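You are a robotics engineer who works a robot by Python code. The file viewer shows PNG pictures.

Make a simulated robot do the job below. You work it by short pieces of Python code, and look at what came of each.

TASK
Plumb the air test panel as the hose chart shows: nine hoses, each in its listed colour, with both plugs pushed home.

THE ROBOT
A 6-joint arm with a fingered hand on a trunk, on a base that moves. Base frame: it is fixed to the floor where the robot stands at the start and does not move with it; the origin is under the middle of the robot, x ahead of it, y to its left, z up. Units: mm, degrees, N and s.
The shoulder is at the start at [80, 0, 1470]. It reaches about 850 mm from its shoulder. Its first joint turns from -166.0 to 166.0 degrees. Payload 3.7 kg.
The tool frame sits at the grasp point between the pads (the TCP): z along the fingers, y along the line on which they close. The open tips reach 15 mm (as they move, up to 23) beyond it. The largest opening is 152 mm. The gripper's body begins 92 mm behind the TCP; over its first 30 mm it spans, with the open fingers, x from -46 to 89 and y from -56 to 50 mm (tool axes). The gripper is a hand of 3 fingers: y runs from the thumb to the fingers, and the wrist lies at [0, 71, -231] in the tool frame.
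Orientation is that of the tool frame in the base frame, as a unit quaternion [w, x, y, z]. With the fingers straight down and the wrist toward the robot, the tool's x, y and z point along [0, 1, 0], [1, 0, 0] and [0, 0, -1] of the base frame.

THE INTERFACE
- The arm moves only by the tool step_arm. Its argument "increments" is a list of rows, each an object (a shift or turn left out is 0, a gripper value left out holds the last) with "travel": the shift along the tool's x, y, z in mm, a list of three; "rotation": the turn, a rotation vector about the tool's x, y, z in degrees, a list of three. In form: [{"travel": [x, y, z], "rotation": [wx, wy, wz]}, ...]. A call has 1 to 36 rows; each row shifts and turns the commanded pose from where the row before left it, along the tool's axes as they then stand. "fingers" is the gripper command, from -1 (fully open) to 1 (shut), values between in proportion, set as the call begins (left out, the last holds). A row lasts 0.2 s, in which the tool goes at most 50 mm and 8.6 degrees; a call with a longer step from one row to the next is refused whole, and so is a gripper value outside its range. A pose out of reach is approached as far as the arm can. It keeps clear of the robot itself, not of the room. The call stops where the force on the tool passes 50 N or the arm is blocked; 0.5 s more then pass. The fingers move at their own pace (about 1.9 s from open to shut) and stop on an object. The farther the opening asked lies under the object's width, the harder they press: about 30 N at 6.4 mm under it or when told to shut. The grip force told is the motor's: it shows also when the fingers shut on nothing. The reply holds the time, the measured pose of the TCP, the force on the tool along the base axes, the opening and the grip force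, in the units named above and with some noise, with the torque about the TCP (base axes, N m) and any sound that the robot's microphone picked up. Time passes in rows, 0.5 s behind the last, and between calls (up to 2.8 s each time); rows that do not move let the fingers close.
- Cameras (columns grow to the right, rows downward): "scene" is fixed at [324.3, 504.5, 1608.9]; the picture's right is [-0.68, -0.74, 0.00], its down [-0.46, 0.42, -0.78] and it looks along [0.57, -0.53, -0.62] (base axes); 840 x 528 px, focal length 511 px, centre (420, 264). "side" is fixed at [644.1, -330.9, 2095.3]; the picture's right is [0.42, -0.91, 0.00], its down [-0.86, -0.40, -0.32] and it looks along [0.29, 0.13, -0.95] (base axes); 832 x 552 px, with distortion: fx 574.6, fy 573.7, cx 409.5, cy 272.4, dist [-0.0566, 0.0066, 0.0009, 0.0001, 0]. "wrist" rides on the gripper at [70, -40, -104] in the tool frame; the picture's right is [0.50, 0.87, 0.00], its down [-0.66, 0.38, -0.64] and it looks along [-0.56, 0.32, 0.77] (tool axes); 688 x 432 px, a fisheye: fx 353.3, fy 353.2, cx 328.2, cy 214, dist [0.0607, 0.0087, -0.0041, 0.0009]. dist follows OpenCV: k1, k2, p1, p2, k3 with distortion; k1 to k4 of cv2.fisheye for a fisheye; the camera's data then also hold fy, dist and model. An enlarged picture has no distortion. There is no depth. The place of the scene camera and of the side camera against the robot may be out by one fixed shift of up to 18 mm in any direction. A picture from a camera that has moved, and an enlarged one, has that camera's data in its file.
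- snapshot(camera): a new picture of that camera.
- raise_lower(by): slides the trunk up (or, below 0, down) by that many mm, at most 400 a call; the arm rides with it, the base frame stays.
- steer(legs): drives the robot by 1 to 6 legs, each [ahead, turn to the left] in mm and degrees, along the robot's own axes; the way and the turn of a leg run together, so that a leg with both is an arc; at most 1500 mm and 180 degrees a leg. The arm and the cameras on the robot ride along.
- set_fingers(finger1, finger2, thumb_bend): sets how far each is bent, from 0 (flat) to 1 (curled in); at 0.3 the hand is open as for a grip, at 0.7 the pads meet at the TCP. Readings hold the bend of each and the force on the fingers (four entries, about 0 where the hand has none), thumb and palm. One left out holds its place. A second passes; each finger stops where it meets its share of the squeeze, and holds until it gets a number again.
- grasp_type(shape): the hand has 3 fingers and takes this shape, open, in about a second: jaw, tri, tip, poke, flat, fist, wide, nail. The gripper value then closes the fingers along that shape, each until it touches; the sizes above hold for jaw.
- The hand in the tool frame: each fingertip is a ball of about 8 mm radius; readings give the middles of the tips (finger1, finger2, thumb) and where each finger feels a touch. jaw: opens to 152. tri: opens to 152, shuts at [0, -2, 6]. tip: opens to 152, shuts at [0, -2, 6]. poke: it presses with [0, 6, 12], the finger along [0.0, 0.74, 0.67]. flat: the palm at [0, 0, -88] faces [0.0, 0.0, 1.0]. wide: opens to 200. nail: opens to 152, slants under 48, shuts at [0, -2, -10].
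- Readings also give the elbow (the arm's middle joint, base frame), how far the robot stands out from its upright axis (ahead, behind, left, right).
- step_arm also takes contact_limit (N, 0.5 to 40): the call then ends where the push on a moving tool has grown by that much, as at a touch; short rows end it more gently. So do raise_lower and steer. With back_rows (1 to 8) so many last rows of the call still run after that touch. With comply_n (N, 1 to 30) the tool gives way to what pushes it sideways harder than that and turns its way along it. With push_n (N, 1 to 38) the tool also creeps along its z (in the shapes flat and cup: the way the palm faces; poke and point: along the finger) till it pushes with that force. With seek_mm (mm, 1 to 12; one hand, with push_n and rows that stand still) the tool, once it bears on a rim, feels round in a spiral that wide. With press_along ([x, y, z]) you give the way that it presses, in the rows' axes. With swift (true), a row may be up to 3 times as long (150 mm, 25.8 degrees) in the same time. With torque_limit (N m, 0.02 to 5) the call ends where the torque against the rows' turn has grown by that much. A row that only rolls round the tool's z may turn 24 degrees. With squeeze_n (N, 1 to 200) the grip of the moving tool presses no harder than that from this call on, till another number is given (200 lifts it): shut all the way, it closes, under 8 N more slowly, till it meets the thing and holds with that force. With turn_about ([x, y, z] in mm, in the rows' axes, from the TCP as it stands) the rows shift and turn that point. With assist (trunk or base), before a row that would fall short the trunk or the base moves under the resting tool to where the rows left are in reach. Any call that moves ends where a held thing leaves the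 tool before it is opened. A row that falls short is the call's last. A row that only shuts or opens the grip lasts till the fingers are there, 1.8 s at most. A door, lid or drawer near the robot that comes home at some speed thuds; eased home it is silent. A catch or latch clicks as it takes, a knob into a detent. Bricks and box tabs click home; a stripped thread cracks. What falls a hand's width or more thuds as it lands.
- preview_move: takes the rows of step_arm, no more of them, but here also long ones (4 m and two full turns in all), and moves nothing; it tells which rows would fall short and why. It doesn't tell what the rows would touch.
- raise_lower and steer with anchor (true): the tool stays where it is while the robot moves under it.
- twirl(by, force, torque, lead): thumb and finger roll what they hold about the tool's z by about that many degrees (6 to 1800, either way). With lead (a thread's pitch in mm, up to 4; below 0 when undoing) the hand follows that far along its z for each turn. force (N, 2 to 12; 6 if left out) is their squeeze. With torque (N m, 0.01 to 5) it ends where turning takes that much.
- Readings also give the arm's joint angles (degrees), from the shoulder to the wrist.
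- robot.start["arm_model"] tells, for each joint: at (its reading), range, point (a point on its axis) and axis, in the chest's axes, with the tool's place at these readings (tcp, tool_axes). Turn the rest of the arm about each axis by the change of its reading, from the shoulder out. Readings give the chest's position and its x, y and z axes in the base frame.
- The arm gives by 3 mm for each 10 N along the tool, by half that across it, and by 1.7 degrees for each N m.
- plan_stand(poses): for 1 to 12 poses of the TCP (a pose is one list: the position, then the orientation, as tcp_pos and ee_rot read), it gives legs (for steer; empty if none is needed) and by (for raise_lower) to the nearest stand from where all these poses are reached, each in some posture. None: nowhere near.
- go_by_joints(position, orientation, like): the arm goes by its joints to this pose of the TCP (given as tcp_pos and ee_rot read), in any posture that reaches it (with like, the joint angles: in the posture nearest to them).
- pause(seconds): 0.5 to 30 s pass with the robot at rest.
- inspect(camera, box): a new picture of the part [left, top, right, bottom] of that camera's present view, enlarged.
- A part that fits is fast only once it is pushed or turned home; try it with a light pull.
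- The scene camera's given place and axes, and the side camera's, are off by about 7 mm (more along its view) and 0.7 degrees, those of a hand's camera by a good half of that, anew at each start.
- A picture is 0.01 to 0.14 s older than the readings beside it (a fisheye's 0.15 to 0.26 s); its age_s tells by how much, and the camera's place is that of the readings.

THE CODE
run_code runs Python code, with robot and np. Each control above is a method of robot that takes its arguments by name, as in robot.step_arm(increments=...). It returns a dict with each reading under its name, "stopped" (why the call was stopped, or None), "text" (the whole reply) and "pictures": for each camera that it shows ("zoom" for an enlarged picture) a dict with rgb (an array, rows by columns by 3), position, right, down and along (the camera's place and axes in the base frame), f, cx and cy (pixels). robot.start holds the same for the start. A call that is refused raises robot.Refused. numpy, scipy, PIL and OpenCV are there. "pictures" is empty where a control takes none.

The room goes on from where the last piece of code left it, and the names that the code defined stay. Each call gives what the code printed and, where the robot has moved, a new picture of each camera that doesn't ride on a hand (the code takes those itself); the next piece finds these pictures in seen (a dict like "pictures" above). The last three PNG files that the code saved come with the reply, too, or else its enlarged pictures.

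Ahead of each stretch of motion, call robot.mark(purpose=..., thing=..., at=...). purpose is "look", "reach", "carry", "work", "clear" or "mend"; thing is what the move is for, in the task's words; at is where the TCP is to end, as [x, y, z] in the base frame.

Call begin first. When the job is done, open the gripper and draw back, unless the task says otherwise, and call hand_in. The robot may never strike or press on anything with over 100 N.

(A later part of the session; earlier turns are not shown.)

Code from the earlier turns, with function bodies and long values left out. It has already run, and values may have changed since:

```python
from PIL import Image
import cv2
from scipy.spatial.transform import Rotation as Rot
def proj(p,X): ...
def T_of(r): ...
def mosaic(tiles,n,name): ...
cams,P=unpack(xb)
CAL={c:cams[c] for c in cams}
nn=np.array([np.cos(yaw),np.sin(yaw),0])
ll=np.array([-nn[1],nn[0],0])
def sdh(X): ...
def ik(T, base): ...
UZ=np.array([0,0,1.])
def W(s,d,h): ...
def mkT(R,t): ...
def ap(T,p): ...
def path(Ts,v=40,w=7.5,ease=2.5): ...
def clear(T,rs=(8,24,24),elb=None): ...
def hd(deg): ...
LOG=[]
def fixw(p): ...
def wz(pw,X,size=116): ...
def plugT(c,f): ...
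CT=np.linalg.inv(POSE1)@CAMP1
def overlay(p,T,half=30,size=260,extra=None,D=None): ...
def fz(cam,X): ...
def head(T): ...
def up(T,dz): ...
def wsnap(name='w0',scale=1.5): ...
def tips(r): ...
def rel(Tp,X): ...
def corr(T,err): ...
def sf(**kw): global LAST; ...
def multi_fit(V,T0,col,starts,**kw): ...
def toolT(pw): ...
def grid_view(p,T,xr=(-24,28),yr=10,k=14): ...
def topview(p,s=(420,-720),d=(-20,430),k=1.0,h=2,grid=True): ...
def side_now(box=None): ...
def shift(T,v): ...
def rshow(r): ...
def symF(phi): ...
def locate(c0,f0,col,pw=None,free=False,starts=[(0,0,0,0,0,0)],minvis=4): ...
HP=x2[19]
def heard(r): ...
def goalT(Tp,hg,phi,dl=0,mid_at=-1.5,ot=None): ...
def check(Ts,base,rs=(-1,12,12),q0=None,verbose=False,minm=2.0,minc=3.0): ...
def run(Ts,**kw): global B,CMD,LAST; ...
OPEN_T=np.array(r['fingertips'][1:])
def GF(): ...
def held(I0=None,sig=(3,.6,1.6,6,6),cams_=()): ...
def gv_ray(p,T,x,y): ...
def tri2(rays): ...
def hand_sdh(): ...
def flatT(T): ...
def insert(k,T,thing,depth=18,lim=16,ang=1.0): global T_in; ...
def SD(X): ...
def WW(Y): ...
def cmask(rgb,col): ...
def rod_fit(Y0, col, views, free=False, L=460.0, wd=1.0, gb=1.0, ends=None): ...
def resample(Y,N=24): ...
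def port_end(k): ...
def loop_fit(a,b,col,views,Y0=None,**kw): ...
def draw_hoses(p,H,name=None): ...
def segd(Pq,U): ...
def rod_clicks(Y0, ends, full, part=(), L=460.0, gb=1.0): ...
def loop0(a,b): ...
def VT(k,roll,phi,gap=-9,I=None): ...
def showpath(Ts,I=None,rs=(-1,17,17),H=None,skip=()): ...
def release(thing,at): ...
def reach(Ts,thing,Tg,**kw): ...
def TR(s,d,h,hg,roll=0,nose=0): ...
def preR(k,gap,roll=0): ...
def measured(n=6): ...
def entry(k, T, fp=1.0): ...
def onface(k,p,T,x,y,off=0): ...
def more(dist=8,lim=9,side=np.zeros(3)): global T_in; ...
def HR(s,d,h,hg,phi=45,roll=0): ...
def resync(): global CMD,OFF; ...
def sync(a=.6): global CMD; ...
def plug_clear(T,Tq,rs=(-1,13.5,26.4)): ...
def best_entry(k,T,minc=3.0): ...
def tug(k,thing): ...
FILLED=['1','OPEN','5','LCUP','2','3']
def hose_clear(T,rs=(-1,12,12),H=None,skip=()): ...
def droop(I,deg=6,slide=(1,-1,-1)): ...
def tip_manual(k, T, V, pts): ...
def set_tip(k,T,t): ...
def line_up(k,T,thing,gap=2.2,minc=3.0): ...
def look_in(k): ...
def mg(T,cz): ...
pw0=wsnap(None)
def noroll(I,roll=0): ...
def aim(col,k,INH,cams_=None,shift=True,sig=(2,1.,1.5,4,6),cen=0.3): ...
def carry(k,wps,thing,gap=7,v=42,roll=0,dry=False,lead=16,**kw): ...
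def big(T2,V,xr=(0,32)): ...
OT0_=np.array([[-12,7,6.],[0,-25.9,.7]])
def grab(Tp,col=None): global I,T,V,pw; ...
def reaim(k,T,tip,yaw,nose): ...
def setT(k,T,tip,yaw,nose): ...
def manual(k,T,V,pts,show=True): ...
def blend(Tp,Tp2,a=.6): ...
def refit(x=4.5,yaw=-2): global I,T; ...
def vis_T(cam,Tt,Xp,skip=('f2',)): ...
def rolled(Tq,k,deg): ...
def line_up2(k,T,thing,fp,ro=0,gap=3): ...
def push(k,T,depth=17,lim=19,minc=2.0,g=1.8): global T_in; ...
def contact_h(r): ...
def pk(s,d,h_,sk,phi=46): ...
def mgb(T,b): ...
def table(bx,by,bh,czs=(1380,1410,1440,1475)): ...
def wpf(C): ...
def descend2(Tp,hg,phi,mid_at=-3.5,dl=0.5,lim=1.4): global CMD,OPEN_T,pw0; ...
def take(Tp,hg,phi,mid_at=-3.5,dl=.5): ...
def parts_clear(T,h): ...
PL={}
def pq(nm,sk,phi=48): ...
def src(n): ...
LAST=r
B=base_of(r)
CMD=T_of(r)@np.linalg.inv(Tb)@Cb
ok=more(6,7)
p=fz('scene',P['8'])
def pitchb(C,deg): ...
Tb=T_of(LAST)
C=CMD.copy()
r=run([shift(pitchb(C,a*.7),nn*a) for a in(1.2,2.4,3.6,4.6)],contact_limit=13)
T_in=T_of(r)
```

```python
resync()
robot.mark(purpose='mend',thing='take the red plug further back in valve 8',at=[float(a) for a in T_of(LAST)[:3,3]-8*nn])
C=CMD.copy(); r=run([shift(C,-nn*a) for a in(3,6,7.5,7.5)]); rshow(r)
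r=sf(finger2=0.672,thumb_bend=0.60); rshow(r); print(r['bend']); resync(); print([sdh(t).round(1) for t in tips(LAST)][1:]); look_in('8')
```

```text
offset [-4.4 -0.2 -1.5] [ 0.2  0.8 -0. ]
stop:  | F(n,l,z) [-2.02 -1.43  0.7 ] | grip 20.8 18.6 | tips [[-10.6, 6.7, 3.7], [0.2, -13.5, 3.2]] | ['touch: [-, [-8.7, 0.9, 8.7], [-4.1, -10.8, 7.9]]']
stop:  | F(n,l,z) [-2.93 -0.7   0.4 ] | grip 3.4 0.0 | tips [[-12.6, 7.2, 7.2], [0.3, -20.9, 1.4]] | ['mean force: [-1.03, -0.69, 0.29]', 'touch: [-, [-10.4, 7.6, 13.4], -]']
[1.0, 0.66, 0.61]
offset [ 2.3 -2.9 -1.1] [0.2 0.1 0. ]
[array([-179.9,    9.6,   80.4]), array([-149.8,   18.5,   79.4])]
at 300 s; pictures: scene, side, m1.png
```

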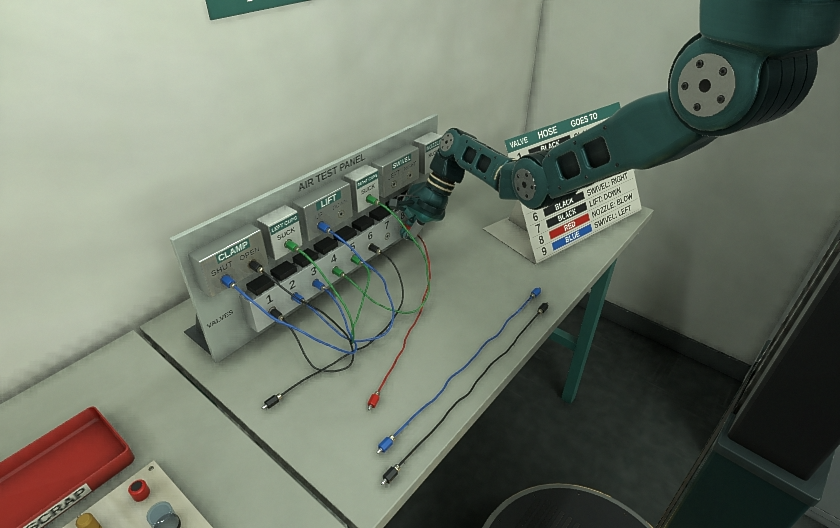

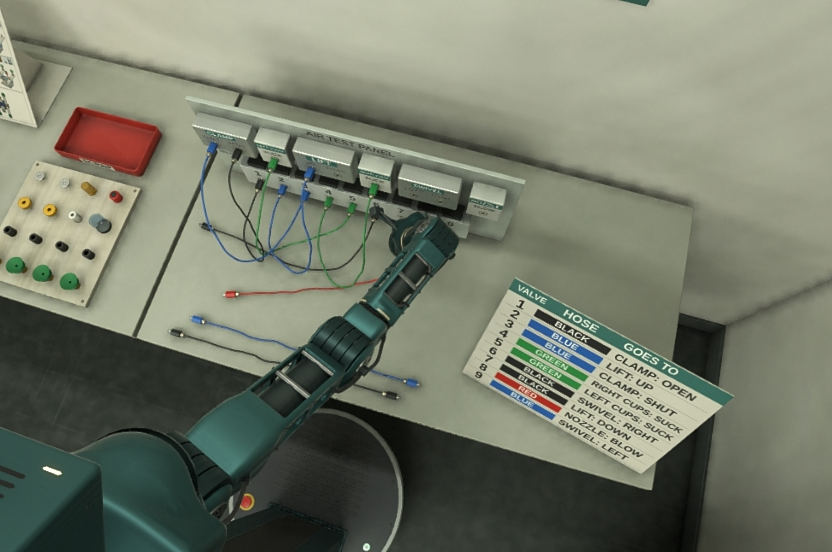

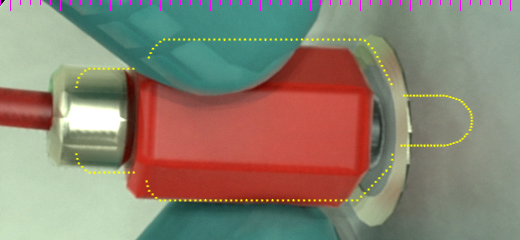

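```python
C=CMD.copy(); r=run([shift(C,(-nn*6.5-UZ*1.2)*a) for a in(.4,.8,1,1)]); rshow(r); print([sdh(t).round(1) for t in tips(LAST)][1:])
r=sf(finger2=0.78,thumb_bend=0.70); rshow(r); print(r['bend'],[sdh(t).round(1) for t in tips(LAST)][1:]); look_in('8')
```

```text
stop:  | F(n,l,z) [ 0.5  -0.78  0.5 ] | grip 1.2 0.0 | tips [[-13.2, 7.3, 7.2], [0.3, -19.7, 1.4]] | ['touch: [-, [-9.6, 3.2, 8.8], -]']
[array([-178.3,   15.6,   77.6]), array([-148.6,   23.6,   77.4])]
stop:  | F(n,l,z) [-3.96  6.32  2.8 ] | grip 19.3 24.9 | tips [[-13.6, 8.6, 5.4], [0.0, -8.1, 6.0]] | ['mean force: [-2.38, 1.15, 2.22]', 'touch: [-, [-13.3, 2.4, 9.9], [-3.4, -5.2, 11.4]]']
[1.0, 0.67, 0.74] [array([-175.4,   18.9,   81.9]), array([-153.9,   18.1,   81. ])]
at 302 s; pictures: scene, side, m1.png
```

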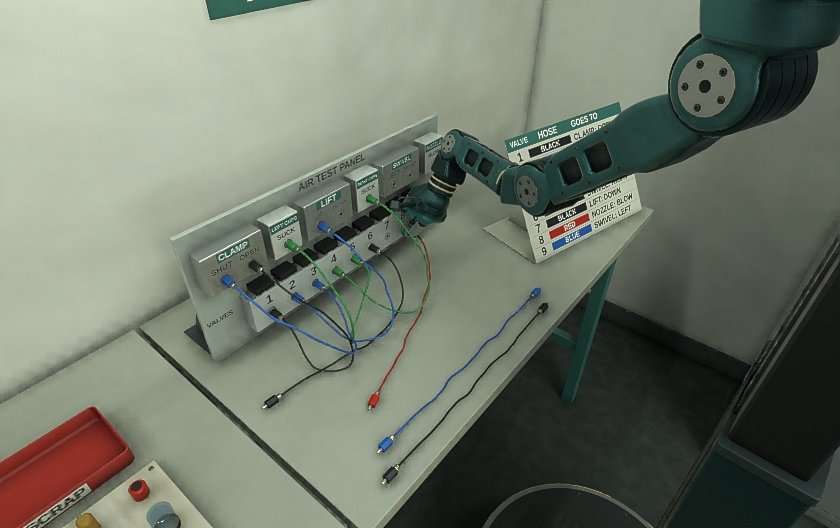

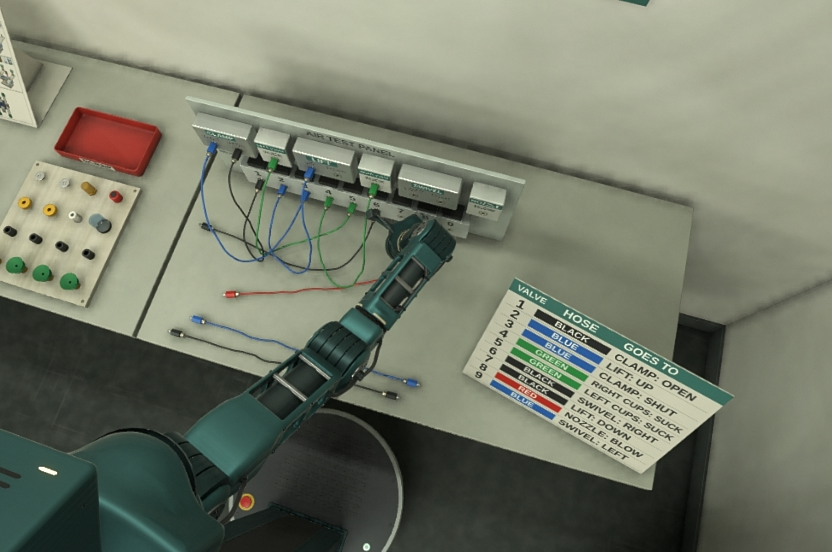

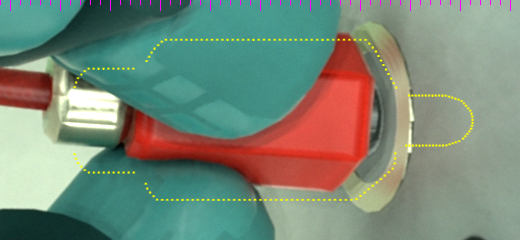

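```python
robot.mark(purpose='work',thing='push the red plug home in valve 8',at=[float(a) for a in T_of(LAST)[:3,3]+2*nn])
ok=more(10,15,side=ll*1.8+UZ*1.2); print(ok); look_in('8')
```

```text
stop:  | F(n,l,z) [-15.32   4.49   3.3 ] | grip 19.7 23.8 | tips [[-13.6, 8.6, 5.4], [0.1, -5.3, 6.1]] | ['touch: [-, [-13.5, 3.9, 8.7], [-3.6, -3.7, 11.2]]']
went 2.8 f1 0.0
False
at 303 s; pictures: scene, side, m1.png
```

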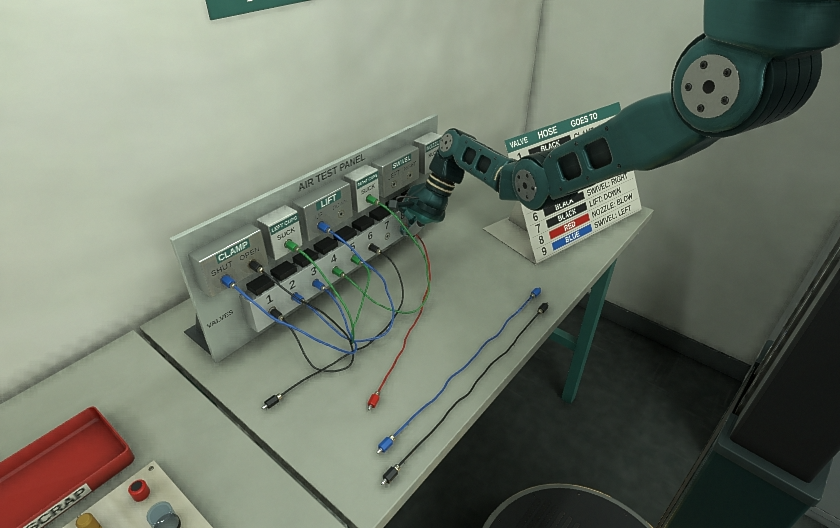

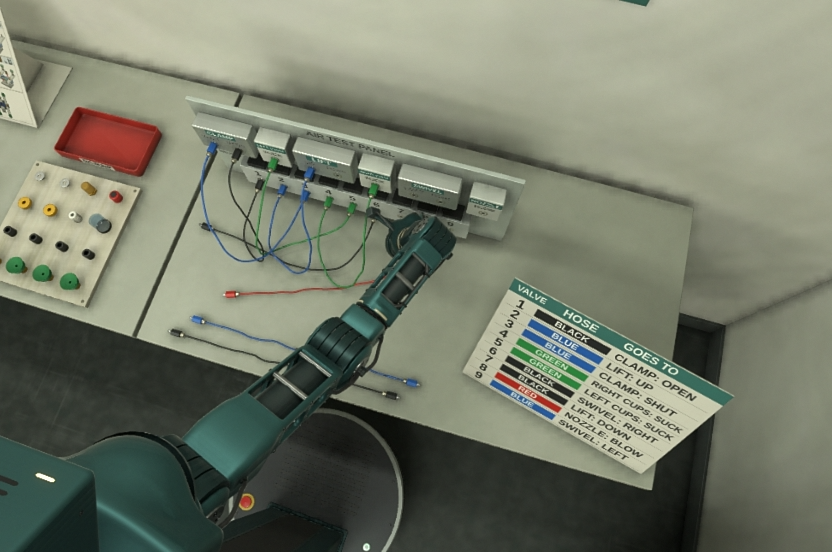

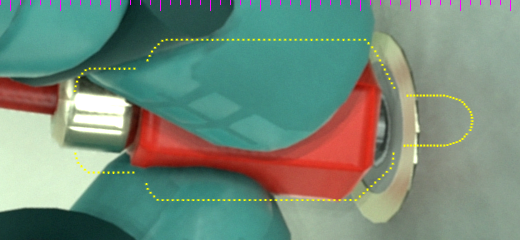

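```python
pw=wsnap('w0'); Tk=plugT(P['8']-12*nn,nn); p=fixw(wz(pw,P['8']-12*nn,170)); a=grid_view(p,Tk,xr=(-30,26),yr=16,k=12)
p6=fz('scene',P['6']); b=grid_view(p6,plugT(P['6']-12*nn,nn),xr=(-30,26),yr=16,k=12)
p8=fz('scene',P['8']); c=grid_view(p8,Tk,xr=(-30,26),yr=16,k=12)
p5=fz('side',P['5']); d_=grid_view(p5,plugT(P['5']-12*nn,nn),xr=(-30,26),yr=16,k=12)
Image.fromarray(np.vstack([np.hstack([a,c]),np.hstack([b,d_])])).save('m1.png')
print([sdh(t).round(1) for t in tips(LAST)][1:], rel(Tk,fixw(pw)['position']), [l for r in LOG[-9:] for l in r['text'].split('\n') if 'sound' in l or 'click' in l or 'snap' in l]); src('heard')
print([l for r in LOG for l in heard(r)])
```

```text
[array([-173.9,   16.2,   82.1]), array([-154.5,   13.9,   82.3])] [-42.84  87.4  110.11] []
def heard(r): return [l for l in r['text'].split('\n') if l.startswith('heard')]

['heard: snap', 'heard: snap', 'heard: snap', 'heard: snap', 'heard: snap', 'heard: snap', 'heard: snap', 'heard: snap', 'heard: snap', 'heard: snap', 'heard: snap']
at 303 s; pictures: w0.png, m1.png
```

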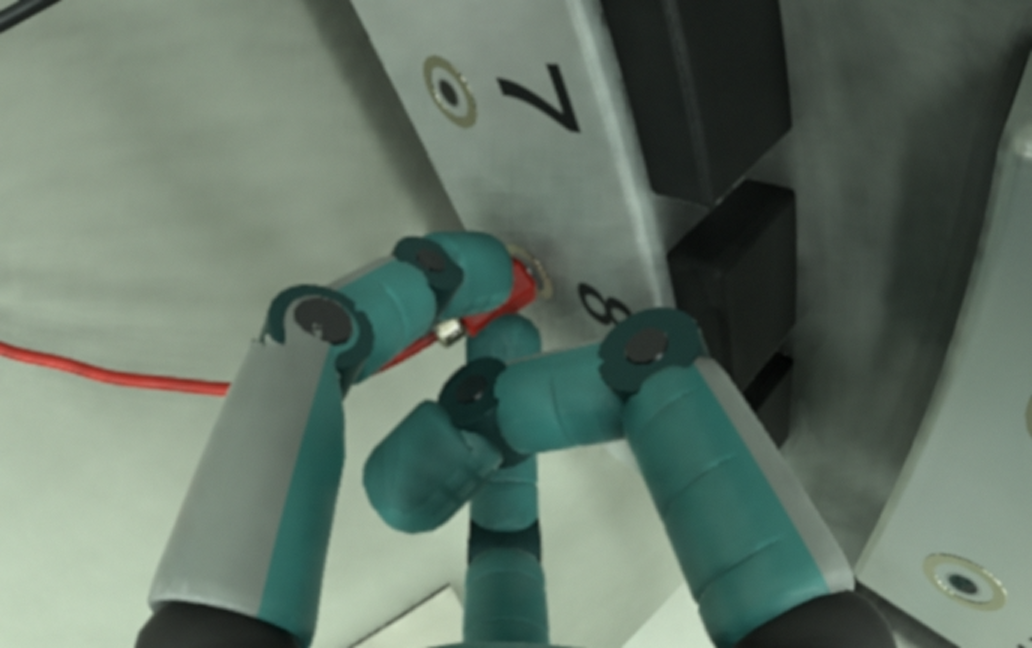

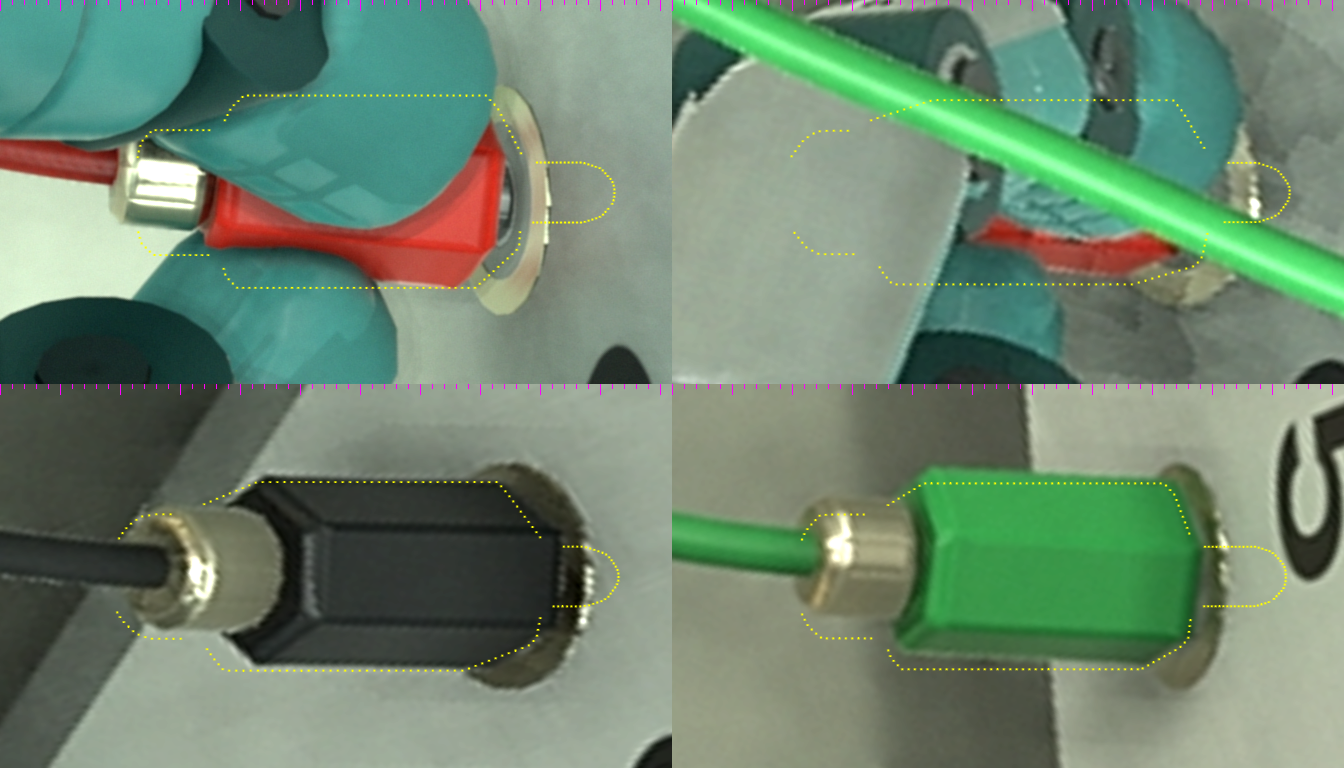

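```python
C=CMD.copy(); Tb=T_of(LAST); sd=UZ*2.0+ll*1.0
r=run([shift(C,sd*.5),shift(C,sd),shift(C,sd+nn*1.5),shift(C,sd+nn*3),shift(C,sd+nn*4.5)],contact_limit=9); rshow(r); T_in=T_of(r); print('went',round((T_in[:3,3]-Tb[:3,3])@nn,1),heard(r),r['bend']); look_in('8')
```

```text
stop:  | F(n,l,z) [-20.61   4.22   4.2 ] | grip 20.2 23.4 | tips [[-15.0, 7.9, 3.6], [0.1, -5.3, 6.1]] | ['touch: [-, [-14.4, 3.7, 7.6], [-3.4, -4.2, 11.8]]', 'heard: snap']
went 1.1 ['heard: snap'] [1.0, 0.66, 0.77]
at 305 s; pictures: scene, side, m1.png
```

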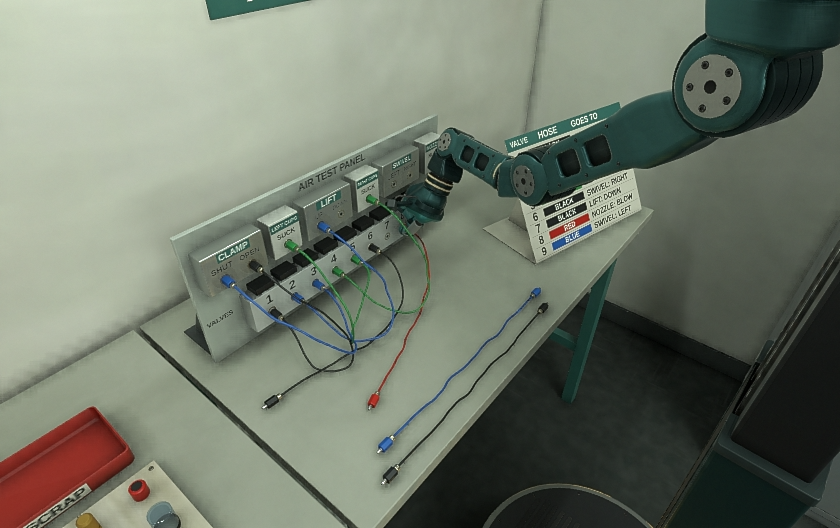

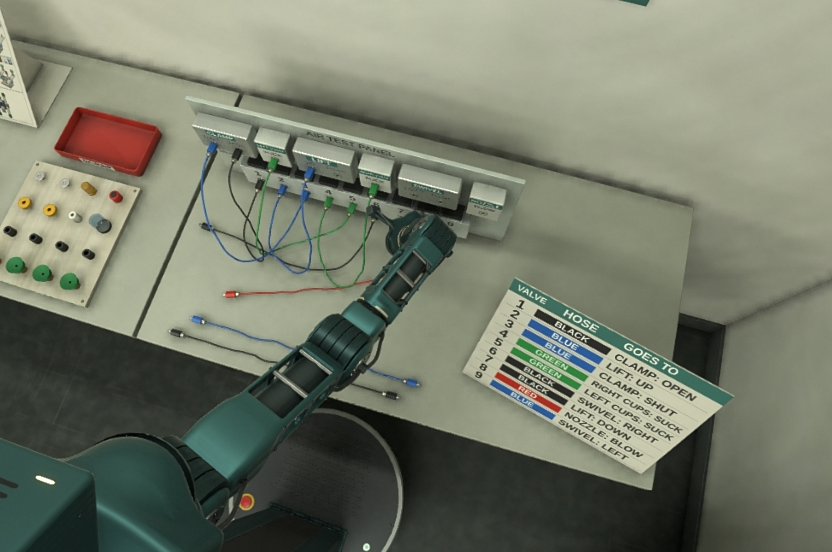

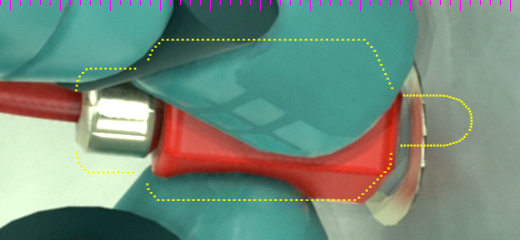

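```python
ok=tug('8','the red plug'); rshow(LAST); look_in('8'); FILLED.append('8')
ps_=side_now(); Image.fromarray(topview(ps_)).save('s0.png')
```

```text
pull 5.6 N, moved 0.8 []
holds True
stop:  | F(n,l,z) [ 7.05  2.74 -1.9 ] | grip 19.3 23.6 | tips [[-15.7, 9.1, 4.9], [0.1, -5.3, 6.1]] | ['mean force: [5.21, 2.91, -1.87]', 'touch: [-, [-14.3, 4.0, 9.6], [-5.2, -4.0, 13.1]]']
at 306 s; pictures: scene, side, m1.png, s0.png
```

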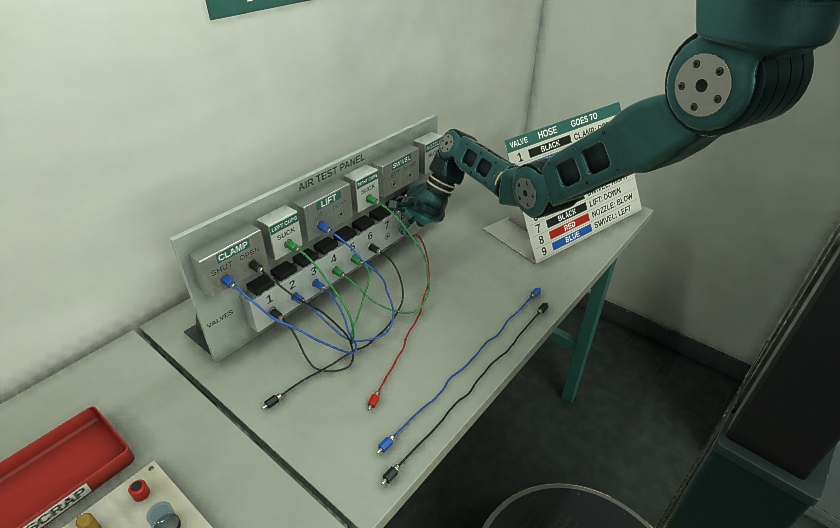

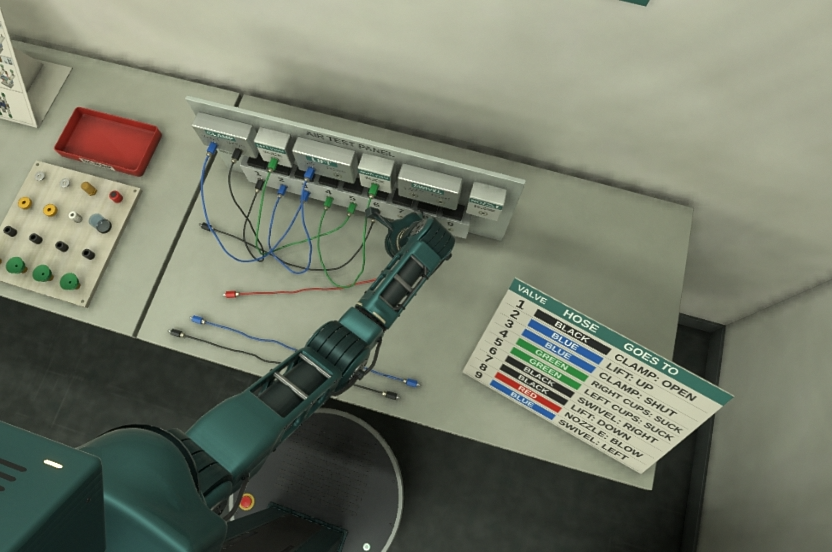

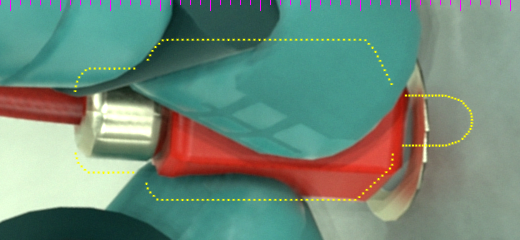

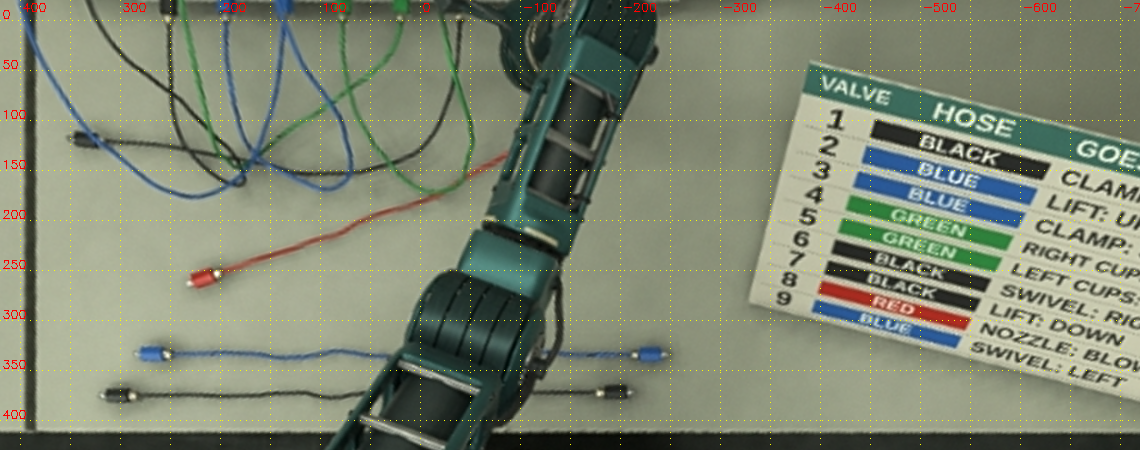

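```python
Tp,ov=locate(W(215,258,7),hd(110),'r'); Tp=flatT(Tp) if 'flatT' in globals() else Tp; mosaic(ov,3,'m1'); PL['rL']=Tp; print(sdh(Tp[:3,3]),head(Tp))
for sk in(-10,-20,-25,-30,-35):
    Tg=goalT(Tp,head(Tp)+sk,48,mid_at=-3.5,ot=OT0_); print(sk,[mg(Tg,cz) for cz in(1432,1450,1475)],ik(Tg,B)[0][0].round(0))
PHI=48; INH=droop(symF(48)@mkT(np.eye(3),[4.5,0,-2.2]),11,(1.5,-.9,-2))
for ro in(-20,-12,0,10):
    Tq=preR('BLOW',-9,ro); print(ro,[mg(Tq,cz) for cz in(1432,1450,1475)],[mg(preR('BLOW',25,ro),cz) for cz in(1432,1450,1475)],ik(Tq,B)[0][0].round(0),sorted((v,n) for n,v in clear(Tq,(-1,12,12),ik(Tq,B)[0][2]).items())[:3],vis_T('side',preR('BLOW',3,ro),P['BLOW']-3*nn),vis_T('scene',preR('BLOW',3,ro),P['BLOW']-3*nn))
```

```text
plug at [213.34 258.83   6.78] heading 109.2 roll,pitch [-6.7   0.53] ['side', 'scene'] [106, 101] [0.14, 0.11]
[213.34 258.83   6.78] 109.1830492121044
-10 [6, 12, None] [ -17.   28.   47.   25. -108.  -38.]
-20 [6, 10, 18] [ -16.   22.   58.   31. -108.  -28.]
-25 [7, 11, 18] [ -16.   19.   63.   33. -107.  -23.]
-30 [8, 12, 18] [ -16.   16.   68.   35. -106.  -18.]
-35 [10, 14, 19] [ -16.   13.   71.   37. -104.  -13.]
-20 [8, 11, 16] [2, 5, 9] [  24.   45.   66.   19. -106.   24.] [((3.8, 'f1'), 'upper'), ((42.0, 'f1'), 'plate'), ((65.3, 'th'), 'solen')] (-21.2, 'wrist') (9.4, 'th')
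-12 [7, 10, 15] [1, 4, 8] [  27.   48.   59.   27. -107.   24.] [((4.9, 'f1'), 'upper'), ((42.0, 'f1'), 'plate'), ((69.3, 'th'), 'solen')] (-17.2, 'wrist') (10.0, 'th')
0 [9, 12, 18] [1, 4, 8] [  32.   54.   44.   37. -106.   21.] [((5.7, 'f1'), 'upper'), ((42.0, 'f1'), 'plate'), ((57.8, 'palm'), 'chart')] (-11.6, 'f1') (11.2, 'th')
Traceback (most recent call last):
  File "code251", line 7, in <module>
    Tq=preR('BLOW',-9,ro); print(ro,[mg(Tq,cz) for cz in(1432,1450,1475)],[mg(preR('BLOW',25,ro),cz) for cz in(1432,1450,1475)],ik(Tq,B)[0][0].round(0),sorted((v,n) for n,v in clear(Tq,(-1,12,12),ik(Tq,B)[0][2]).items())[:3],vis_T('side',preR('BLOW',3,ro),P['BLOW']-3*nn),vis_T('scene',preR('BLOW',3,ro),P['BLOW']-3*nn))
                                                                                                                                ~~~~~~~~^^^
IndexError: list index out of range
at 306 s; pictures: m1.png
```

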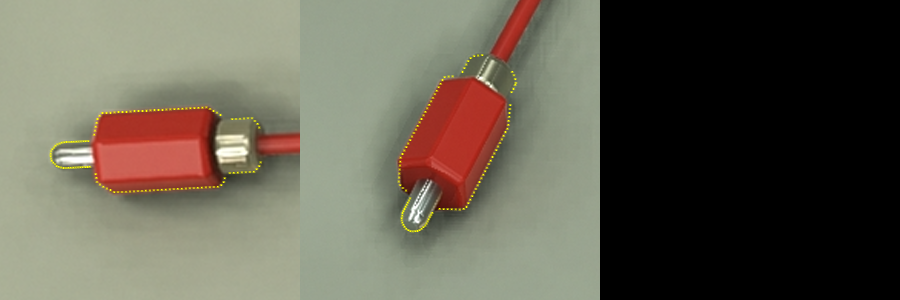

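```python
Bo=B; B=(Bo[0],Bo[1],Bo[2],1472)
def view_ang(Tq,k,cam):
    a=(Tq@CT)[:3,3]-P[k]; b=CAL[cam][1]-P[k]; a-=nn*(a@nn); b=b-nn*(b@nn); return round(np.degrees(np.arccos(a@b/np.linalg.norm(a)/np.linalg.norm(b))))
print(sdh(CAL['side'][1]),sdh(CAL['scene'][1]))
for ph in(45,48,52,56):
  PHI=ph; INH=droop(symF(ph)@mkT(np.eye(3),[4.5,0,-2.2]),8,(1.5,-.9,-2))
  for ro in(-40,-32,-25,-18,-10,-5,0,5,10,15,20):
    Tq=preR('BLOW',3,ro); 
    if not ik(Tq,B) or not ik(preR('BLOW',-9,ro),B): continue
    print(ph,ro,mg(preR('BLOW',-9,ro),B[3]),mg(preR('BLOW',10,ro),B[3]),vis_T('side',Tq,P['BLOW']-3*nn),view_ang(Tq,'BLOW','side'),vis_T('scene',Tq,P['BLOW']-3*nn),view_ang(Tq,'BLOW','scene'))
B=Bo
```

```text
[-269.33  486.07 1242.54] [601.92 682.25 753.61]
45 -40 21 18 (25.7, 'th') 70 (-10.4, 'palm') 13
45 -32 18 15 (16.9, 'wrist') 62 (-4.4, 'cam') 5
45 -25 16 13 (-7.3, 'wrist') 55 (7.9, 'cam') 2
45 -18 15 11 (-23.2, 'wrist') 48 (9.4, 'th') 9
45 -10 15 10 (-12.3, 'wrist') 40 (10.1, 'th') 17
45 -5 15 10 (-4.4, 'f1') 35 (10.8, 'th') 22
45 0 17 11 (-11.9, 'f1') 30 (11.0, 'th') 27
48 -40 22 20 (26.1, 'th') 70 (-10.2, 'cam') 13
48 -32 19 16 (20.1, 'wrist') 62 (-9.1, 'cam') 5
48 -25 17 14 (-0.6, 'wrist') 55 (1.6, 'cam') 2
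48 -18 16 12 (-11.4, 'wrist') 48 (10.1, 'th') 9
48 -10 15 11 (-1.8, 'wrist') 40 (10.7, 'th') 17
48 -5 15 11 (-4.9, 'f1') 35 (11.3, 'th') 22
48 0 16 11 (-10.6, 'f1') 30 (11.6, 'th') 27
48 5 13 12 (-4.8, 'f1') 25 (11.8, 'th') 32
52 -40 25 22 (26.6, 'th') 71 (-9.2, 'cam') 13
52 -32 21 19 (21.6, 'f1') 63 (-10.2, 'cam') 5
52 -25 19 16 (11.0, 'wrist') 56 (-6.6, 'cam') 2
52 -18 18 14 (4.7, 'wrist') 49 (6.6, 'cam') 9
52 -10 17 13 (0.2, 'f1') 41 (11.5, 'th') 17
52 -5 16 13 (-5.3, 'f1') 36 (12.1, 'th') 22
52 0 17 13 (-10.9, 'f1') 31 (12.5, 'th') 27
52 5 18 13 (-5.4, 'f1') 26 (12.5, 'th') 32
56 -40 27 25 (27.1, 'th') 71 (-2.3, 'cam') 14
56 -32 24 21 (22.7, 'f1') 63 (-11.9, 'cam') 6
56 -25 21 19 (16.7, 'f1') 56 (-13.7, 'cam') 1
56 -18 20 17 (9.4, 'f1') 49 (2.3, 'cam') 8
56 -10 18 15 (0.9, 'f1') 41 (12.3, 'th') 16
56 -5 18 14 (-4.1, 'f1') 36 (12.8, 'th') 21
56 0 18 14 (-6.9, 'f1') 31 (13.3, 'th') 26
56 5 18 14 (-3.9, 'f1') 26 (13.3, 'th') 31
56 10 15 15 (1.1, 'f1') 21 (13.5, 'th') 36
at 306 s; pictures: none, as the robot has not moved
```

```python
PHI=48; Tp=PL['rL']; hg=head(Tp)-22
Tg=goalT(Tp,hg,PHI,mid_at=-3.5,ot=OT0_)
C0=T_of(LAST); Tq=C0@symF(PHI); print(sdh(Tq[:3,3]),head(Tq))
wp=[C0,shift(C0,UZ*11-nn*9-ll*2),HR(-172,80,108,5,48,0),HR(-140,175,100,25,48,5),HR(-30,228,85,58,48,5),HR(120,250,60,80,48,0),up(Tg,14)]
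Ts=path(wp); showpath(Ts); check(Ts,B,(-1,17,17))
```

```text
[-158.41   16.     82.19] 4.774129152266557
[-159.   20.   89.] 5 m 22 ((10.8, 'f2'), 'manif') {'4': (-2, 'cam', 426), 'PRCUP': (14, 'cam'), 'P8': (0, 'f2')}
[-164.   38.  100.] 5 m 18 ((29.0, 'f2'), 'manif') {}
[-171.   63.  106.] 5 m 16 ((53.1, 'f2'), 'manif') {}
[-168.   98.  108.] 7 m 12 ((88.1, 'f2'), 'manif') {}
[-158.  133.  105.] 14 m 4 ((94.6, 'f2'), 'table') {}
[-147.  161.  102.] 21 m -2 ((91.2, 'f2'), 'table') {}
[-134.  183.   99.] 28 m -7 ((87.9, 'f2'), 'table') {}
[-116.  197.   96.] 35 m -11 ((85.0, 'f2'), 'table') {}
[-93. 208.  93.] 42 m -13 ((82.1, 'f2'), 'table') {}
[-67. 217.  90.] 49 m -15 ((79.0, 'f2'), 'table') {}
[-37. 226.  86.] 57 m -16 ((75.1, 'f2'), 'table') {}
[ -1. 235.  81.] 63 m -16 ((70.2, 'f2'), 'table') {}
[ 37. 242.  75.] 70 m -15 ((65.2, 'f2'), 'table') {}
[ 74. 246.  69.] 75 m -12 ((59.5, 'f2'), 'table') {}
[112. 249.  62.] 79 m -9 ((52.4, 'f2'), 'table') {}
[149. 251.  52.] 83 m -5 ((42.2, 'f2'), 'table') {}
[184. 252.  38.] 85 m 0 ((28.4, 'f2'), 'table') {}
[206. 252.  29.] 87 m 2 ((19.1, 'f2'), 'table') {}
[213. 252.  25.] 87 m 3 ((15.9, 'f2'), 'table') {}
NOT OK rows 19 margin (-16.9, 10, [24.0, 16.0, 83.0, 35.0, -132.0, -20.0]) jump 10.2 {'manif': (10.8, 'f2', 0), 'solen': (11.5, 'f1', 0), 'upper': (21.1, 'f1', 0), 'table': (15.9, 'f2', 18)}
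at 306 s; pictures: none, as the robot has not moved
```

```python
wp=[C0,shift(C0,UZ*11-nn*9-ll*2),HR(-172,80,105,5,42,0),HR(-140,175,90,25,28,0),HR(-30,228,70,58,23,0),HR(120,248,50,80,33,0),up(Tg,14)]
Ts=path(wp); showpath(Ts); check(Ts,B,(-1,17,17))
```

```text
[-159.   20.   89.] 5 m 22 ((10.7, 'f2'), 'manif') {'4': (-2, 'cam', 426), 'PRCUP': (14, 'cam'), 'P8': (0, 'f2')}
[-165.   39.   99.] 5 m 17 ((30.0, 'f2'), 'manif') {}
[-172.   76.  105.] 5 m 12 ((66.5, 'f2'), 'manif') {}
[-165.  113.  102.] 9 m 4 ((92.6, 'f2'), 'table') {}
[-157.  138.   98.] 14 m -2 ((88.4, 'f2'), 'table') {}
[-148.  160.   93.] 20 m -8 ((83.9, 'f2'), 'table') {}
[-136.  180.   89.] 27 m -13 ((79.2, 'f2'), 'table') {}
[-118.  196.   84.] 34 m -16 ((74.9, 'f2'), 'table') {}
[-97. 207.  80.] 41 m -18 ((70.9, 'f2'), 'table') {}
[-72. 216.  76.] 48 m -20 ((67.0, 'f2'), 'table') {}
[-43. 225.  72.] 55 m -20 ((62.5, 'f2'), 'table') {}
[ -7. 233.  67.] 62 m -20 ((57.1, 'f2'), 'table') {}
[ 31. 239.  62.] 69 m -19 ((52.6, 'f2'), 'table') {}
[ 69. 244.  58.] 74 m -17 ((48.1, 'f2'), 'table') {}
[107. 247.  52.] 79 m -13 ((42.6, 'f2'), 'table') {}
[146. 250.  44.] 82 m -8 ((34.9, 'f2'), 'table') {}
[184. 251.  34.] 85 m -2 ((24.6, 'f2'), 'table') {}
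[205. 252.  28.] 87 m 2 ((18.1, 'f2'), 'table') {}
[213. 252.  25.] 87 m 3 ((15.9, 'f2'), 'table') {}
NOT OK rows 19 margin (-20.9, 10, [11.0, 17.0, 88.0, 17.0, -136.0, -6.0]) jump 10.0 {'manif': (10.7, 'f2', 0), 'solen': (11.5, 'f1', 0), 'upper': (21.0, 'f1', 0), 'table': (15.9, 'f2', 18)}
at 306 s; pictures: none, as the robot has not moved
```

```python
for (s_,d_,h_,hg_) in[(-145,165,80,20),(-90,210,65,42),(-10,232,55,62),(100,247,45,78)]:
    print((s_,d_,h_,hg_))
    for cz in(1432,1472):
        print('  ',cz,{(ph,ro):mg(HR(s_,d_,h_,hg_,ph,ro),cz) for ph in(48,58,68) for ro in(-25,0,25)})
```

```text
(-145, 165, 80, 20)
   1432 {(48, -25): 17, (48, 0): 2, (48, 25): -3, (58, -25): 21, (58, 0): 8, (58, 25): 0, (68, -25): 20, (68, 0): 13, (68, 25): 4}
   1472 {(48, -25): 23, (48, 0): 9, (48, 25): 5, (58, -25): 21, (58, 0): 14, (58, 25): 8, (68, -25): 21, (68, 0): 19, (68, 25): 12}
(-90, 210, 65, 42)
   1432 {(48, -25): 10, (48, 0): -6, (48, 25): -12, (58, -25): 13, (58, 0): -3, (58, 25): -8, (68, -25): 15, (68, 0): 0, (68, 25): -4}
   1472 {(48, -25): 18, (48, 0): 0, (48, 25): None, (58, -25): 20, (58, 0): 4, (58, 25): None, (68, -25): 22, (68, 0): 8, (68, 25): None}
(-10, 232, 55, 62)
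   1432 {(48, -25): 8, (48, 0): -9, (48, 25): -13, (58, -25): 9, (58, 0): -6, (58, 25): -10, (68, -25): 10, (68, 0): -3, (68, 25): -3}
   1472 {(48, -25): 16, (48, 0): -1, (48, 25): None, (58, -25): 17, (58, 0): 1, (58, 25): None, (68, -25): 18, (68, 0): 5, (68, 25): None}
(100, 247, 45, 78)
   1432 {(48, -25): 11, (48, 0): -6, (48, 25): -8, (58, -25): 12, (58, 0): -3, (58, 25): -4, (68, -25): 13, (68, 0): 0, (68, 25): None}
   1472 {(48, -25): 19, (48, 0): 1, (48, 25): None, (58, -25): 20, (58, 0): 5, (58, 25): None, (68, -25): 21, (68, 0): 9, (68, 25): None}
at 306 s; pictures: none, as the robot has not moved
```

```python
wp=[C0,shift(C0,UZ*11-nn*9-ll*2),HR(-172,82,100,4,50,-8),HR(-145,170,82,22,52,-24),HR(-35,228,64,57,52,-27),HR(120,248,46,79,50,-19),up(Tg,14)]
Ts=path(wp); showpath(Ts); check(Ts,B,(-1,17,17))
```

```text
[-159.   20.   89.] 5 m 22 ((10.6, 'f2'), 'manif') {'4': (-2, 'cam', 426), 'PRCUP': (14, 'cam'), 'P8': (0, 'f2')}
[-165.   40.   97.] 5 m 18 ((30.2, 'f2'), 'manif') {'4': (13, 'cam', 413), 'P8': (13, 'f2')}
[-172.   66.  100.] 4 m 20 ((57.0, 'f2'), 'manif') {}
[-168.  102.   98.] 6 m 20 ((84.6, 'th'), 'table') {}
[-161.  129.   93.] 11 m 19 ((75.9, 'th'), 'table') {}
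[-154.  150.   87.] 17 m 18 ((67.6, 'th'), 'table') {}
[-145.  170.   82.] 24 m 17 ((59.6, 'th'), 'table') {}
[-130.  187.   78.] 31 m 16 ((53.4, 'th'), 'table') {}
[-111.  200.   74.] 38 m 14 ((48.9, 'th'), 'table') {}
[-88. 211.  71.] 45 m 12 ((45.3, 'th'), 'table') {}
[-62. 220.  68.] 53 m 11 ((42.0, 'th'), 'table') {}
[-30. 229.  63.] 60 m 9 ((38.5, 'th'), 'table') {}
[  8. 237.  59.] 66 m 8 ((35.4, 'th'), 'table') {}
[ 47. 242.  55.] 72 m 8 ((33.2, 'th'), 'table') {}
[ 86. 246.  51.] 77 m 7 ((30.6, 'th'), 'table') {}
[124. 248.  45.] 80 m 7 ((27.4, 'th'), 'table') {}
[161. 250.  38.] 83 m 5 ((24.0, 'th'), 'table') {}
[191. 252.  31.] 85 m 3 ((21.2, 'th'), 'table') {}
[207. 252.  27.] 87 m 3 ((17.6, 'f2'), 'table') {}
[213. 252.  25.] 87 m 3 ((15.9, 'f2'), 'table') {}
OK rows 20 margin (3.7, 18, [-15.0, 18.0, 68.0, 32.0, -111.0, -24.0]) jump 12.5 {'manif': (10.6, 'f2', 0), 'solen': (11.4, 'f1', 0), 'upper': (20.8, 'f1', 0), 'table': (15.9, 'f2', 19)}
at 306 s; pictures: none, as the robot has not moved
```

```python
release('the red plug in valve 8',wp[2]); sync(); print(LAST['bend'])
wp[0]=CMD; wp[1]=shift(CMD,UZ*11-nn*9-ll*2); Ts=path(wp)
reach(Ts+Ts[-1:],'red hose, left plug',Tg); print(LAST['bend'])
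pw=wsnap(None); Tp2,ov=locate(Tp[:3,3],Tp[:3,0],'r',pw); print(sdh(Tp[:3,3]),head(Tp)); mosaic(ov,3,'m1'); print(rel(Tp2,tips(LAST))[1:].round(1)); resync()
```

```text
stop:  | F(n,l,z) [-0.57 -0.43  0.4 ] | grip 0.0 0.1 | tips [[-17.9, 10.3, 5.0], [-0.3, -38.4, 7.9]] | ['mean force: [1.25, -0.65, 1.05]']
sync [ 4.4  0.9 -1.7] [ 0.2 -0.1  0.2] F [-0.5 -0.5  0.4]
[1.0, 0.63, 0.35]
OK rows 21 margin (3.7, 18, [-15.0, 18.0, 68.0, 32.0, -111.0, -24.0]) jump 11.7 {'manif': (14.7, 'f2', 0), 'solen': (15.0, 'f1', 0), 'upper': (23.9, 'f1', 0), 'table': (15.9, 'f2', 19)}
stop:  | F(n,l,z) [-1.2   0.78 -0.1 ] | grip 0.1 0.1 | tips [[-12.2, 6.8, 6.1], [0.5, -25.6, 0.1]] | []
[1.0, 0.67, 0.58]
plug at [213.91 259.2    6.94] heading 109.2 roll,pitch [15.53  0.98] ['scene'] [86, 87] [0.24, 0.16]
[213.34 258.83   6.78] 109.1830492121044
[[-7.9 -8.9 17.6]
 [-2.4 24.8  8.4]]
offset [-4.2 -2.1 -3.2] [-0.2 -0.3  0.1]
at 312 s; pictures: scene, side, m1.png
```

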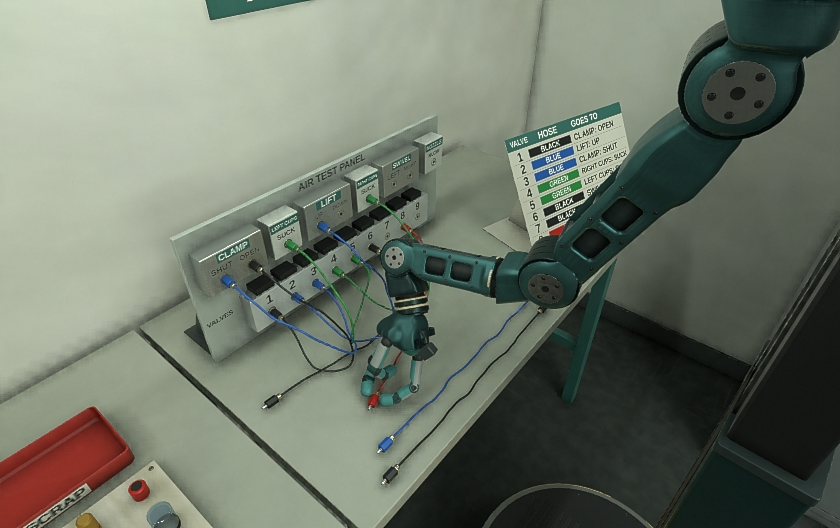

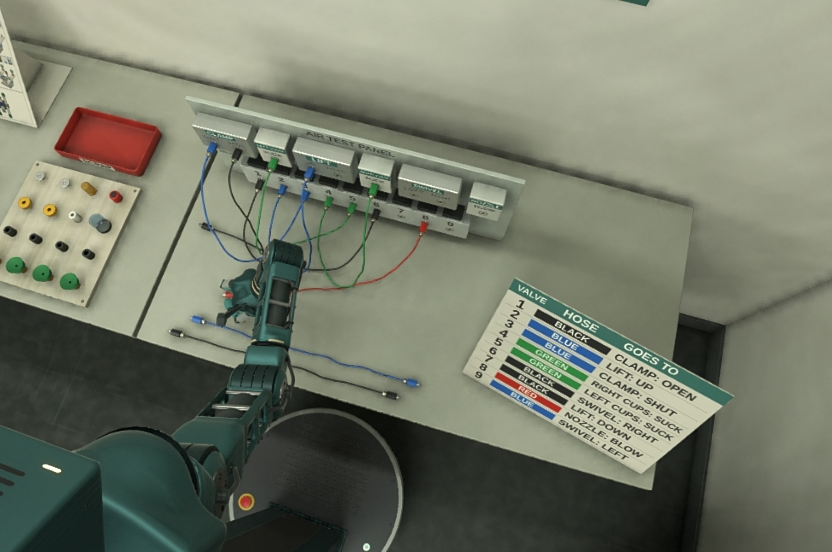

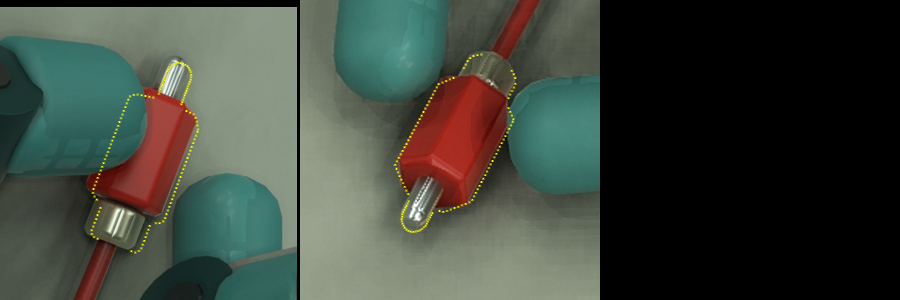

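```python
def wrist_only(Tp,col):
    pw=wsnap(None); V=[fixw(wz(pw,Tp[:3,3],140))]
    T,inf,sc=multi_fit(V,plugT([Tp[0,3],Tp[1,3],HP-.6],Tp[:3,0]),col,[(0,0,0,0,0,0)],sig=(20,1,15,5,5,.3))
    Tt=toolT(pw); print('wrist only',sdh(T[:3,3]),round(head(T),1),'tool(cam)-tool(read)',((Tt[:3,3]-T_of(LAST)[:3,3])@np.array([ll,-nn,UZ]).T).round(1),'tool(cam)-CMD',((Tt[:3,3]-CMD[:3,3])@np.array([ll,-nn,UZ]).T).round(1))
    return flatT(T),overlay(V[0],T,size=300),Tt
Tw,ov,Tt=wrist_only(Tp,'r'); p=fz('scene',Tp[:3,3]); 
for nm_,TT in(('read',T_of(LAST)),('cam',Tt)):
    X=ap(TT,np.array(LAST['fingertips'][1:])); print(nm_,rel(Tp,X).round(1).tolist(),rel(Tw,X).round(1).tolist())
im=p['rgb'].copy()
for TT,c in((T_of(LAST),(255,255,0)),(Tt,(255,0,255))):
    for X in ap(TT,np.array(LAST['fingertips'][1:])):
        u=proj(p,X); cv2.circle(im,(int(u[0]),int(u[1])),int(8*p['f']/np.linalg.norm(X-p['position'])),c,1)
u=proj(p,Tp[:3,3]).astype(int); Image.fromarray(np.hstack([cv2.resize(ov,(450,450)),cv2.resize(im[max(0,u[1]-170):u[1]+130,max(0,u[0]-150):u[0]+150],(450,450))])).save('m1.png')
```

```text
wrist only [214.19 261.13   6.92] 109.3 tool(cam)-tool(read) [0.2 1.9 2.3] tool(cam)-CMD [-1.9  6.  -0.8]
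read [[-6.9, -13.1, 14.9], [-1.5, 21.8, 14.9]] [[-8.5, -15.0, 14.7], [-3.0, 19.9, 14.8]]
cam [[-6.1, -11.4, 17.2], [-0.7, 23.5, 17.2]] [[-7.7, -13.3, 17.1], [-2.2, 21.6, 17.1]]
at 312 s; pictures: m1.png
```

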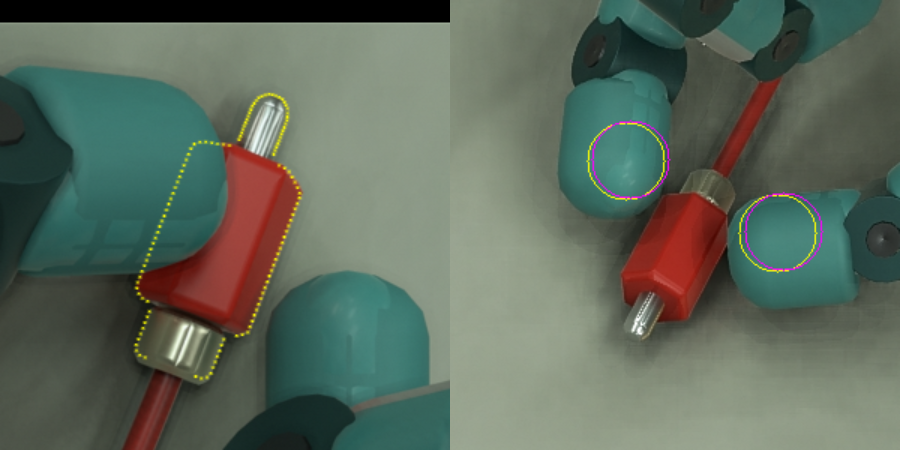

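```python
def descend2(Tp,hg,phi,mid_at=-3.5,dl=0.5,lim=1.4):
    global OPEN_T,pw0,CMD
    OPEN_T=np.array(LAST['fingertips'][1:])*.3+OT0_*.7; err=T_of(LAST)[:3,3]-CMD[:3,3]
    Tg=corr(goalT(Tp,hg,phi,dl=dl,mid_at=mid_at),err); h=CMD[2,3]-Tg[2,3]
    Ts=path([CMD,up(Tg,min(8,max(5.5,h)))],v=6,w=5,ease=0)+[up(Tg,a) for a in(4.2,2.8,1.8,.9,0,-.9,-1.8,-2.7,-3.6,-4.5,-5.4,-6.3)]
    assert check(Ts[:-7],B,(-1,14,26))
    r=run(Ts,contact_limit=lim); rshow(r); t=rel(Tp,tips(r))[1:]; print('tips at plug',t.round(1).tolist(),r['bend']); pw0=wsnap(None); return t
take(Tp,hg,PHI,-4.0)
```

```text
OK rows 6 margin (5.3, 0, [-16.0, 21.0, 62.0, 32.0, -110.0, -25.0]) jump 1.2 {'table': (5.0, 'th', 5)}
STOPPED stopped in row 10: the force on the tool changed by as much as was asked; the commanded pose now lies on the row's line, as far along as the tool got
stop: stopped in row 10: the force on the tool changed by as much  | F(n,l,z) [-0.65  0.39  0.3 ] | grip 0.0 0.2 | tips [[-12.2, 6.8, 6.1], [0.5, -24.5, -2.0]] | []
tips at plug [[-6.9, -20.5, 4.3], [-2.9, 13.9, 6.3]] [1.0, 0.67, 0.58]
stop:  | F(n,l,z) [0.31 0.06 3.8 ] | grip 23.6 22.0 | tips [[-10.0, 6.4, 4.6], [0.7, -12.1, 5.0]] | ['mean force: [-0.09, -0.31, 2.36]', 'touch: [-, [-10.5, 1.2, 8.7], [-4.2, -9.8, 9.2]]']
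[1.0, 0.69, 0.68] [[ -7.3 -18.6   8.8]
 [  1.    1.1   8.5]]
held [21.6] pos [ 2.61  1.98 -5.94] yaw 2.6 pitch(nose down) 1.1 roll 0.7 | tips [[-3.3, -12.5, 6.0], [-2.3, 8.9, 5.8]] | at [215.04 250.2   10.62] 89.1
at 316 s; pictures: scene, side, m1.png
```

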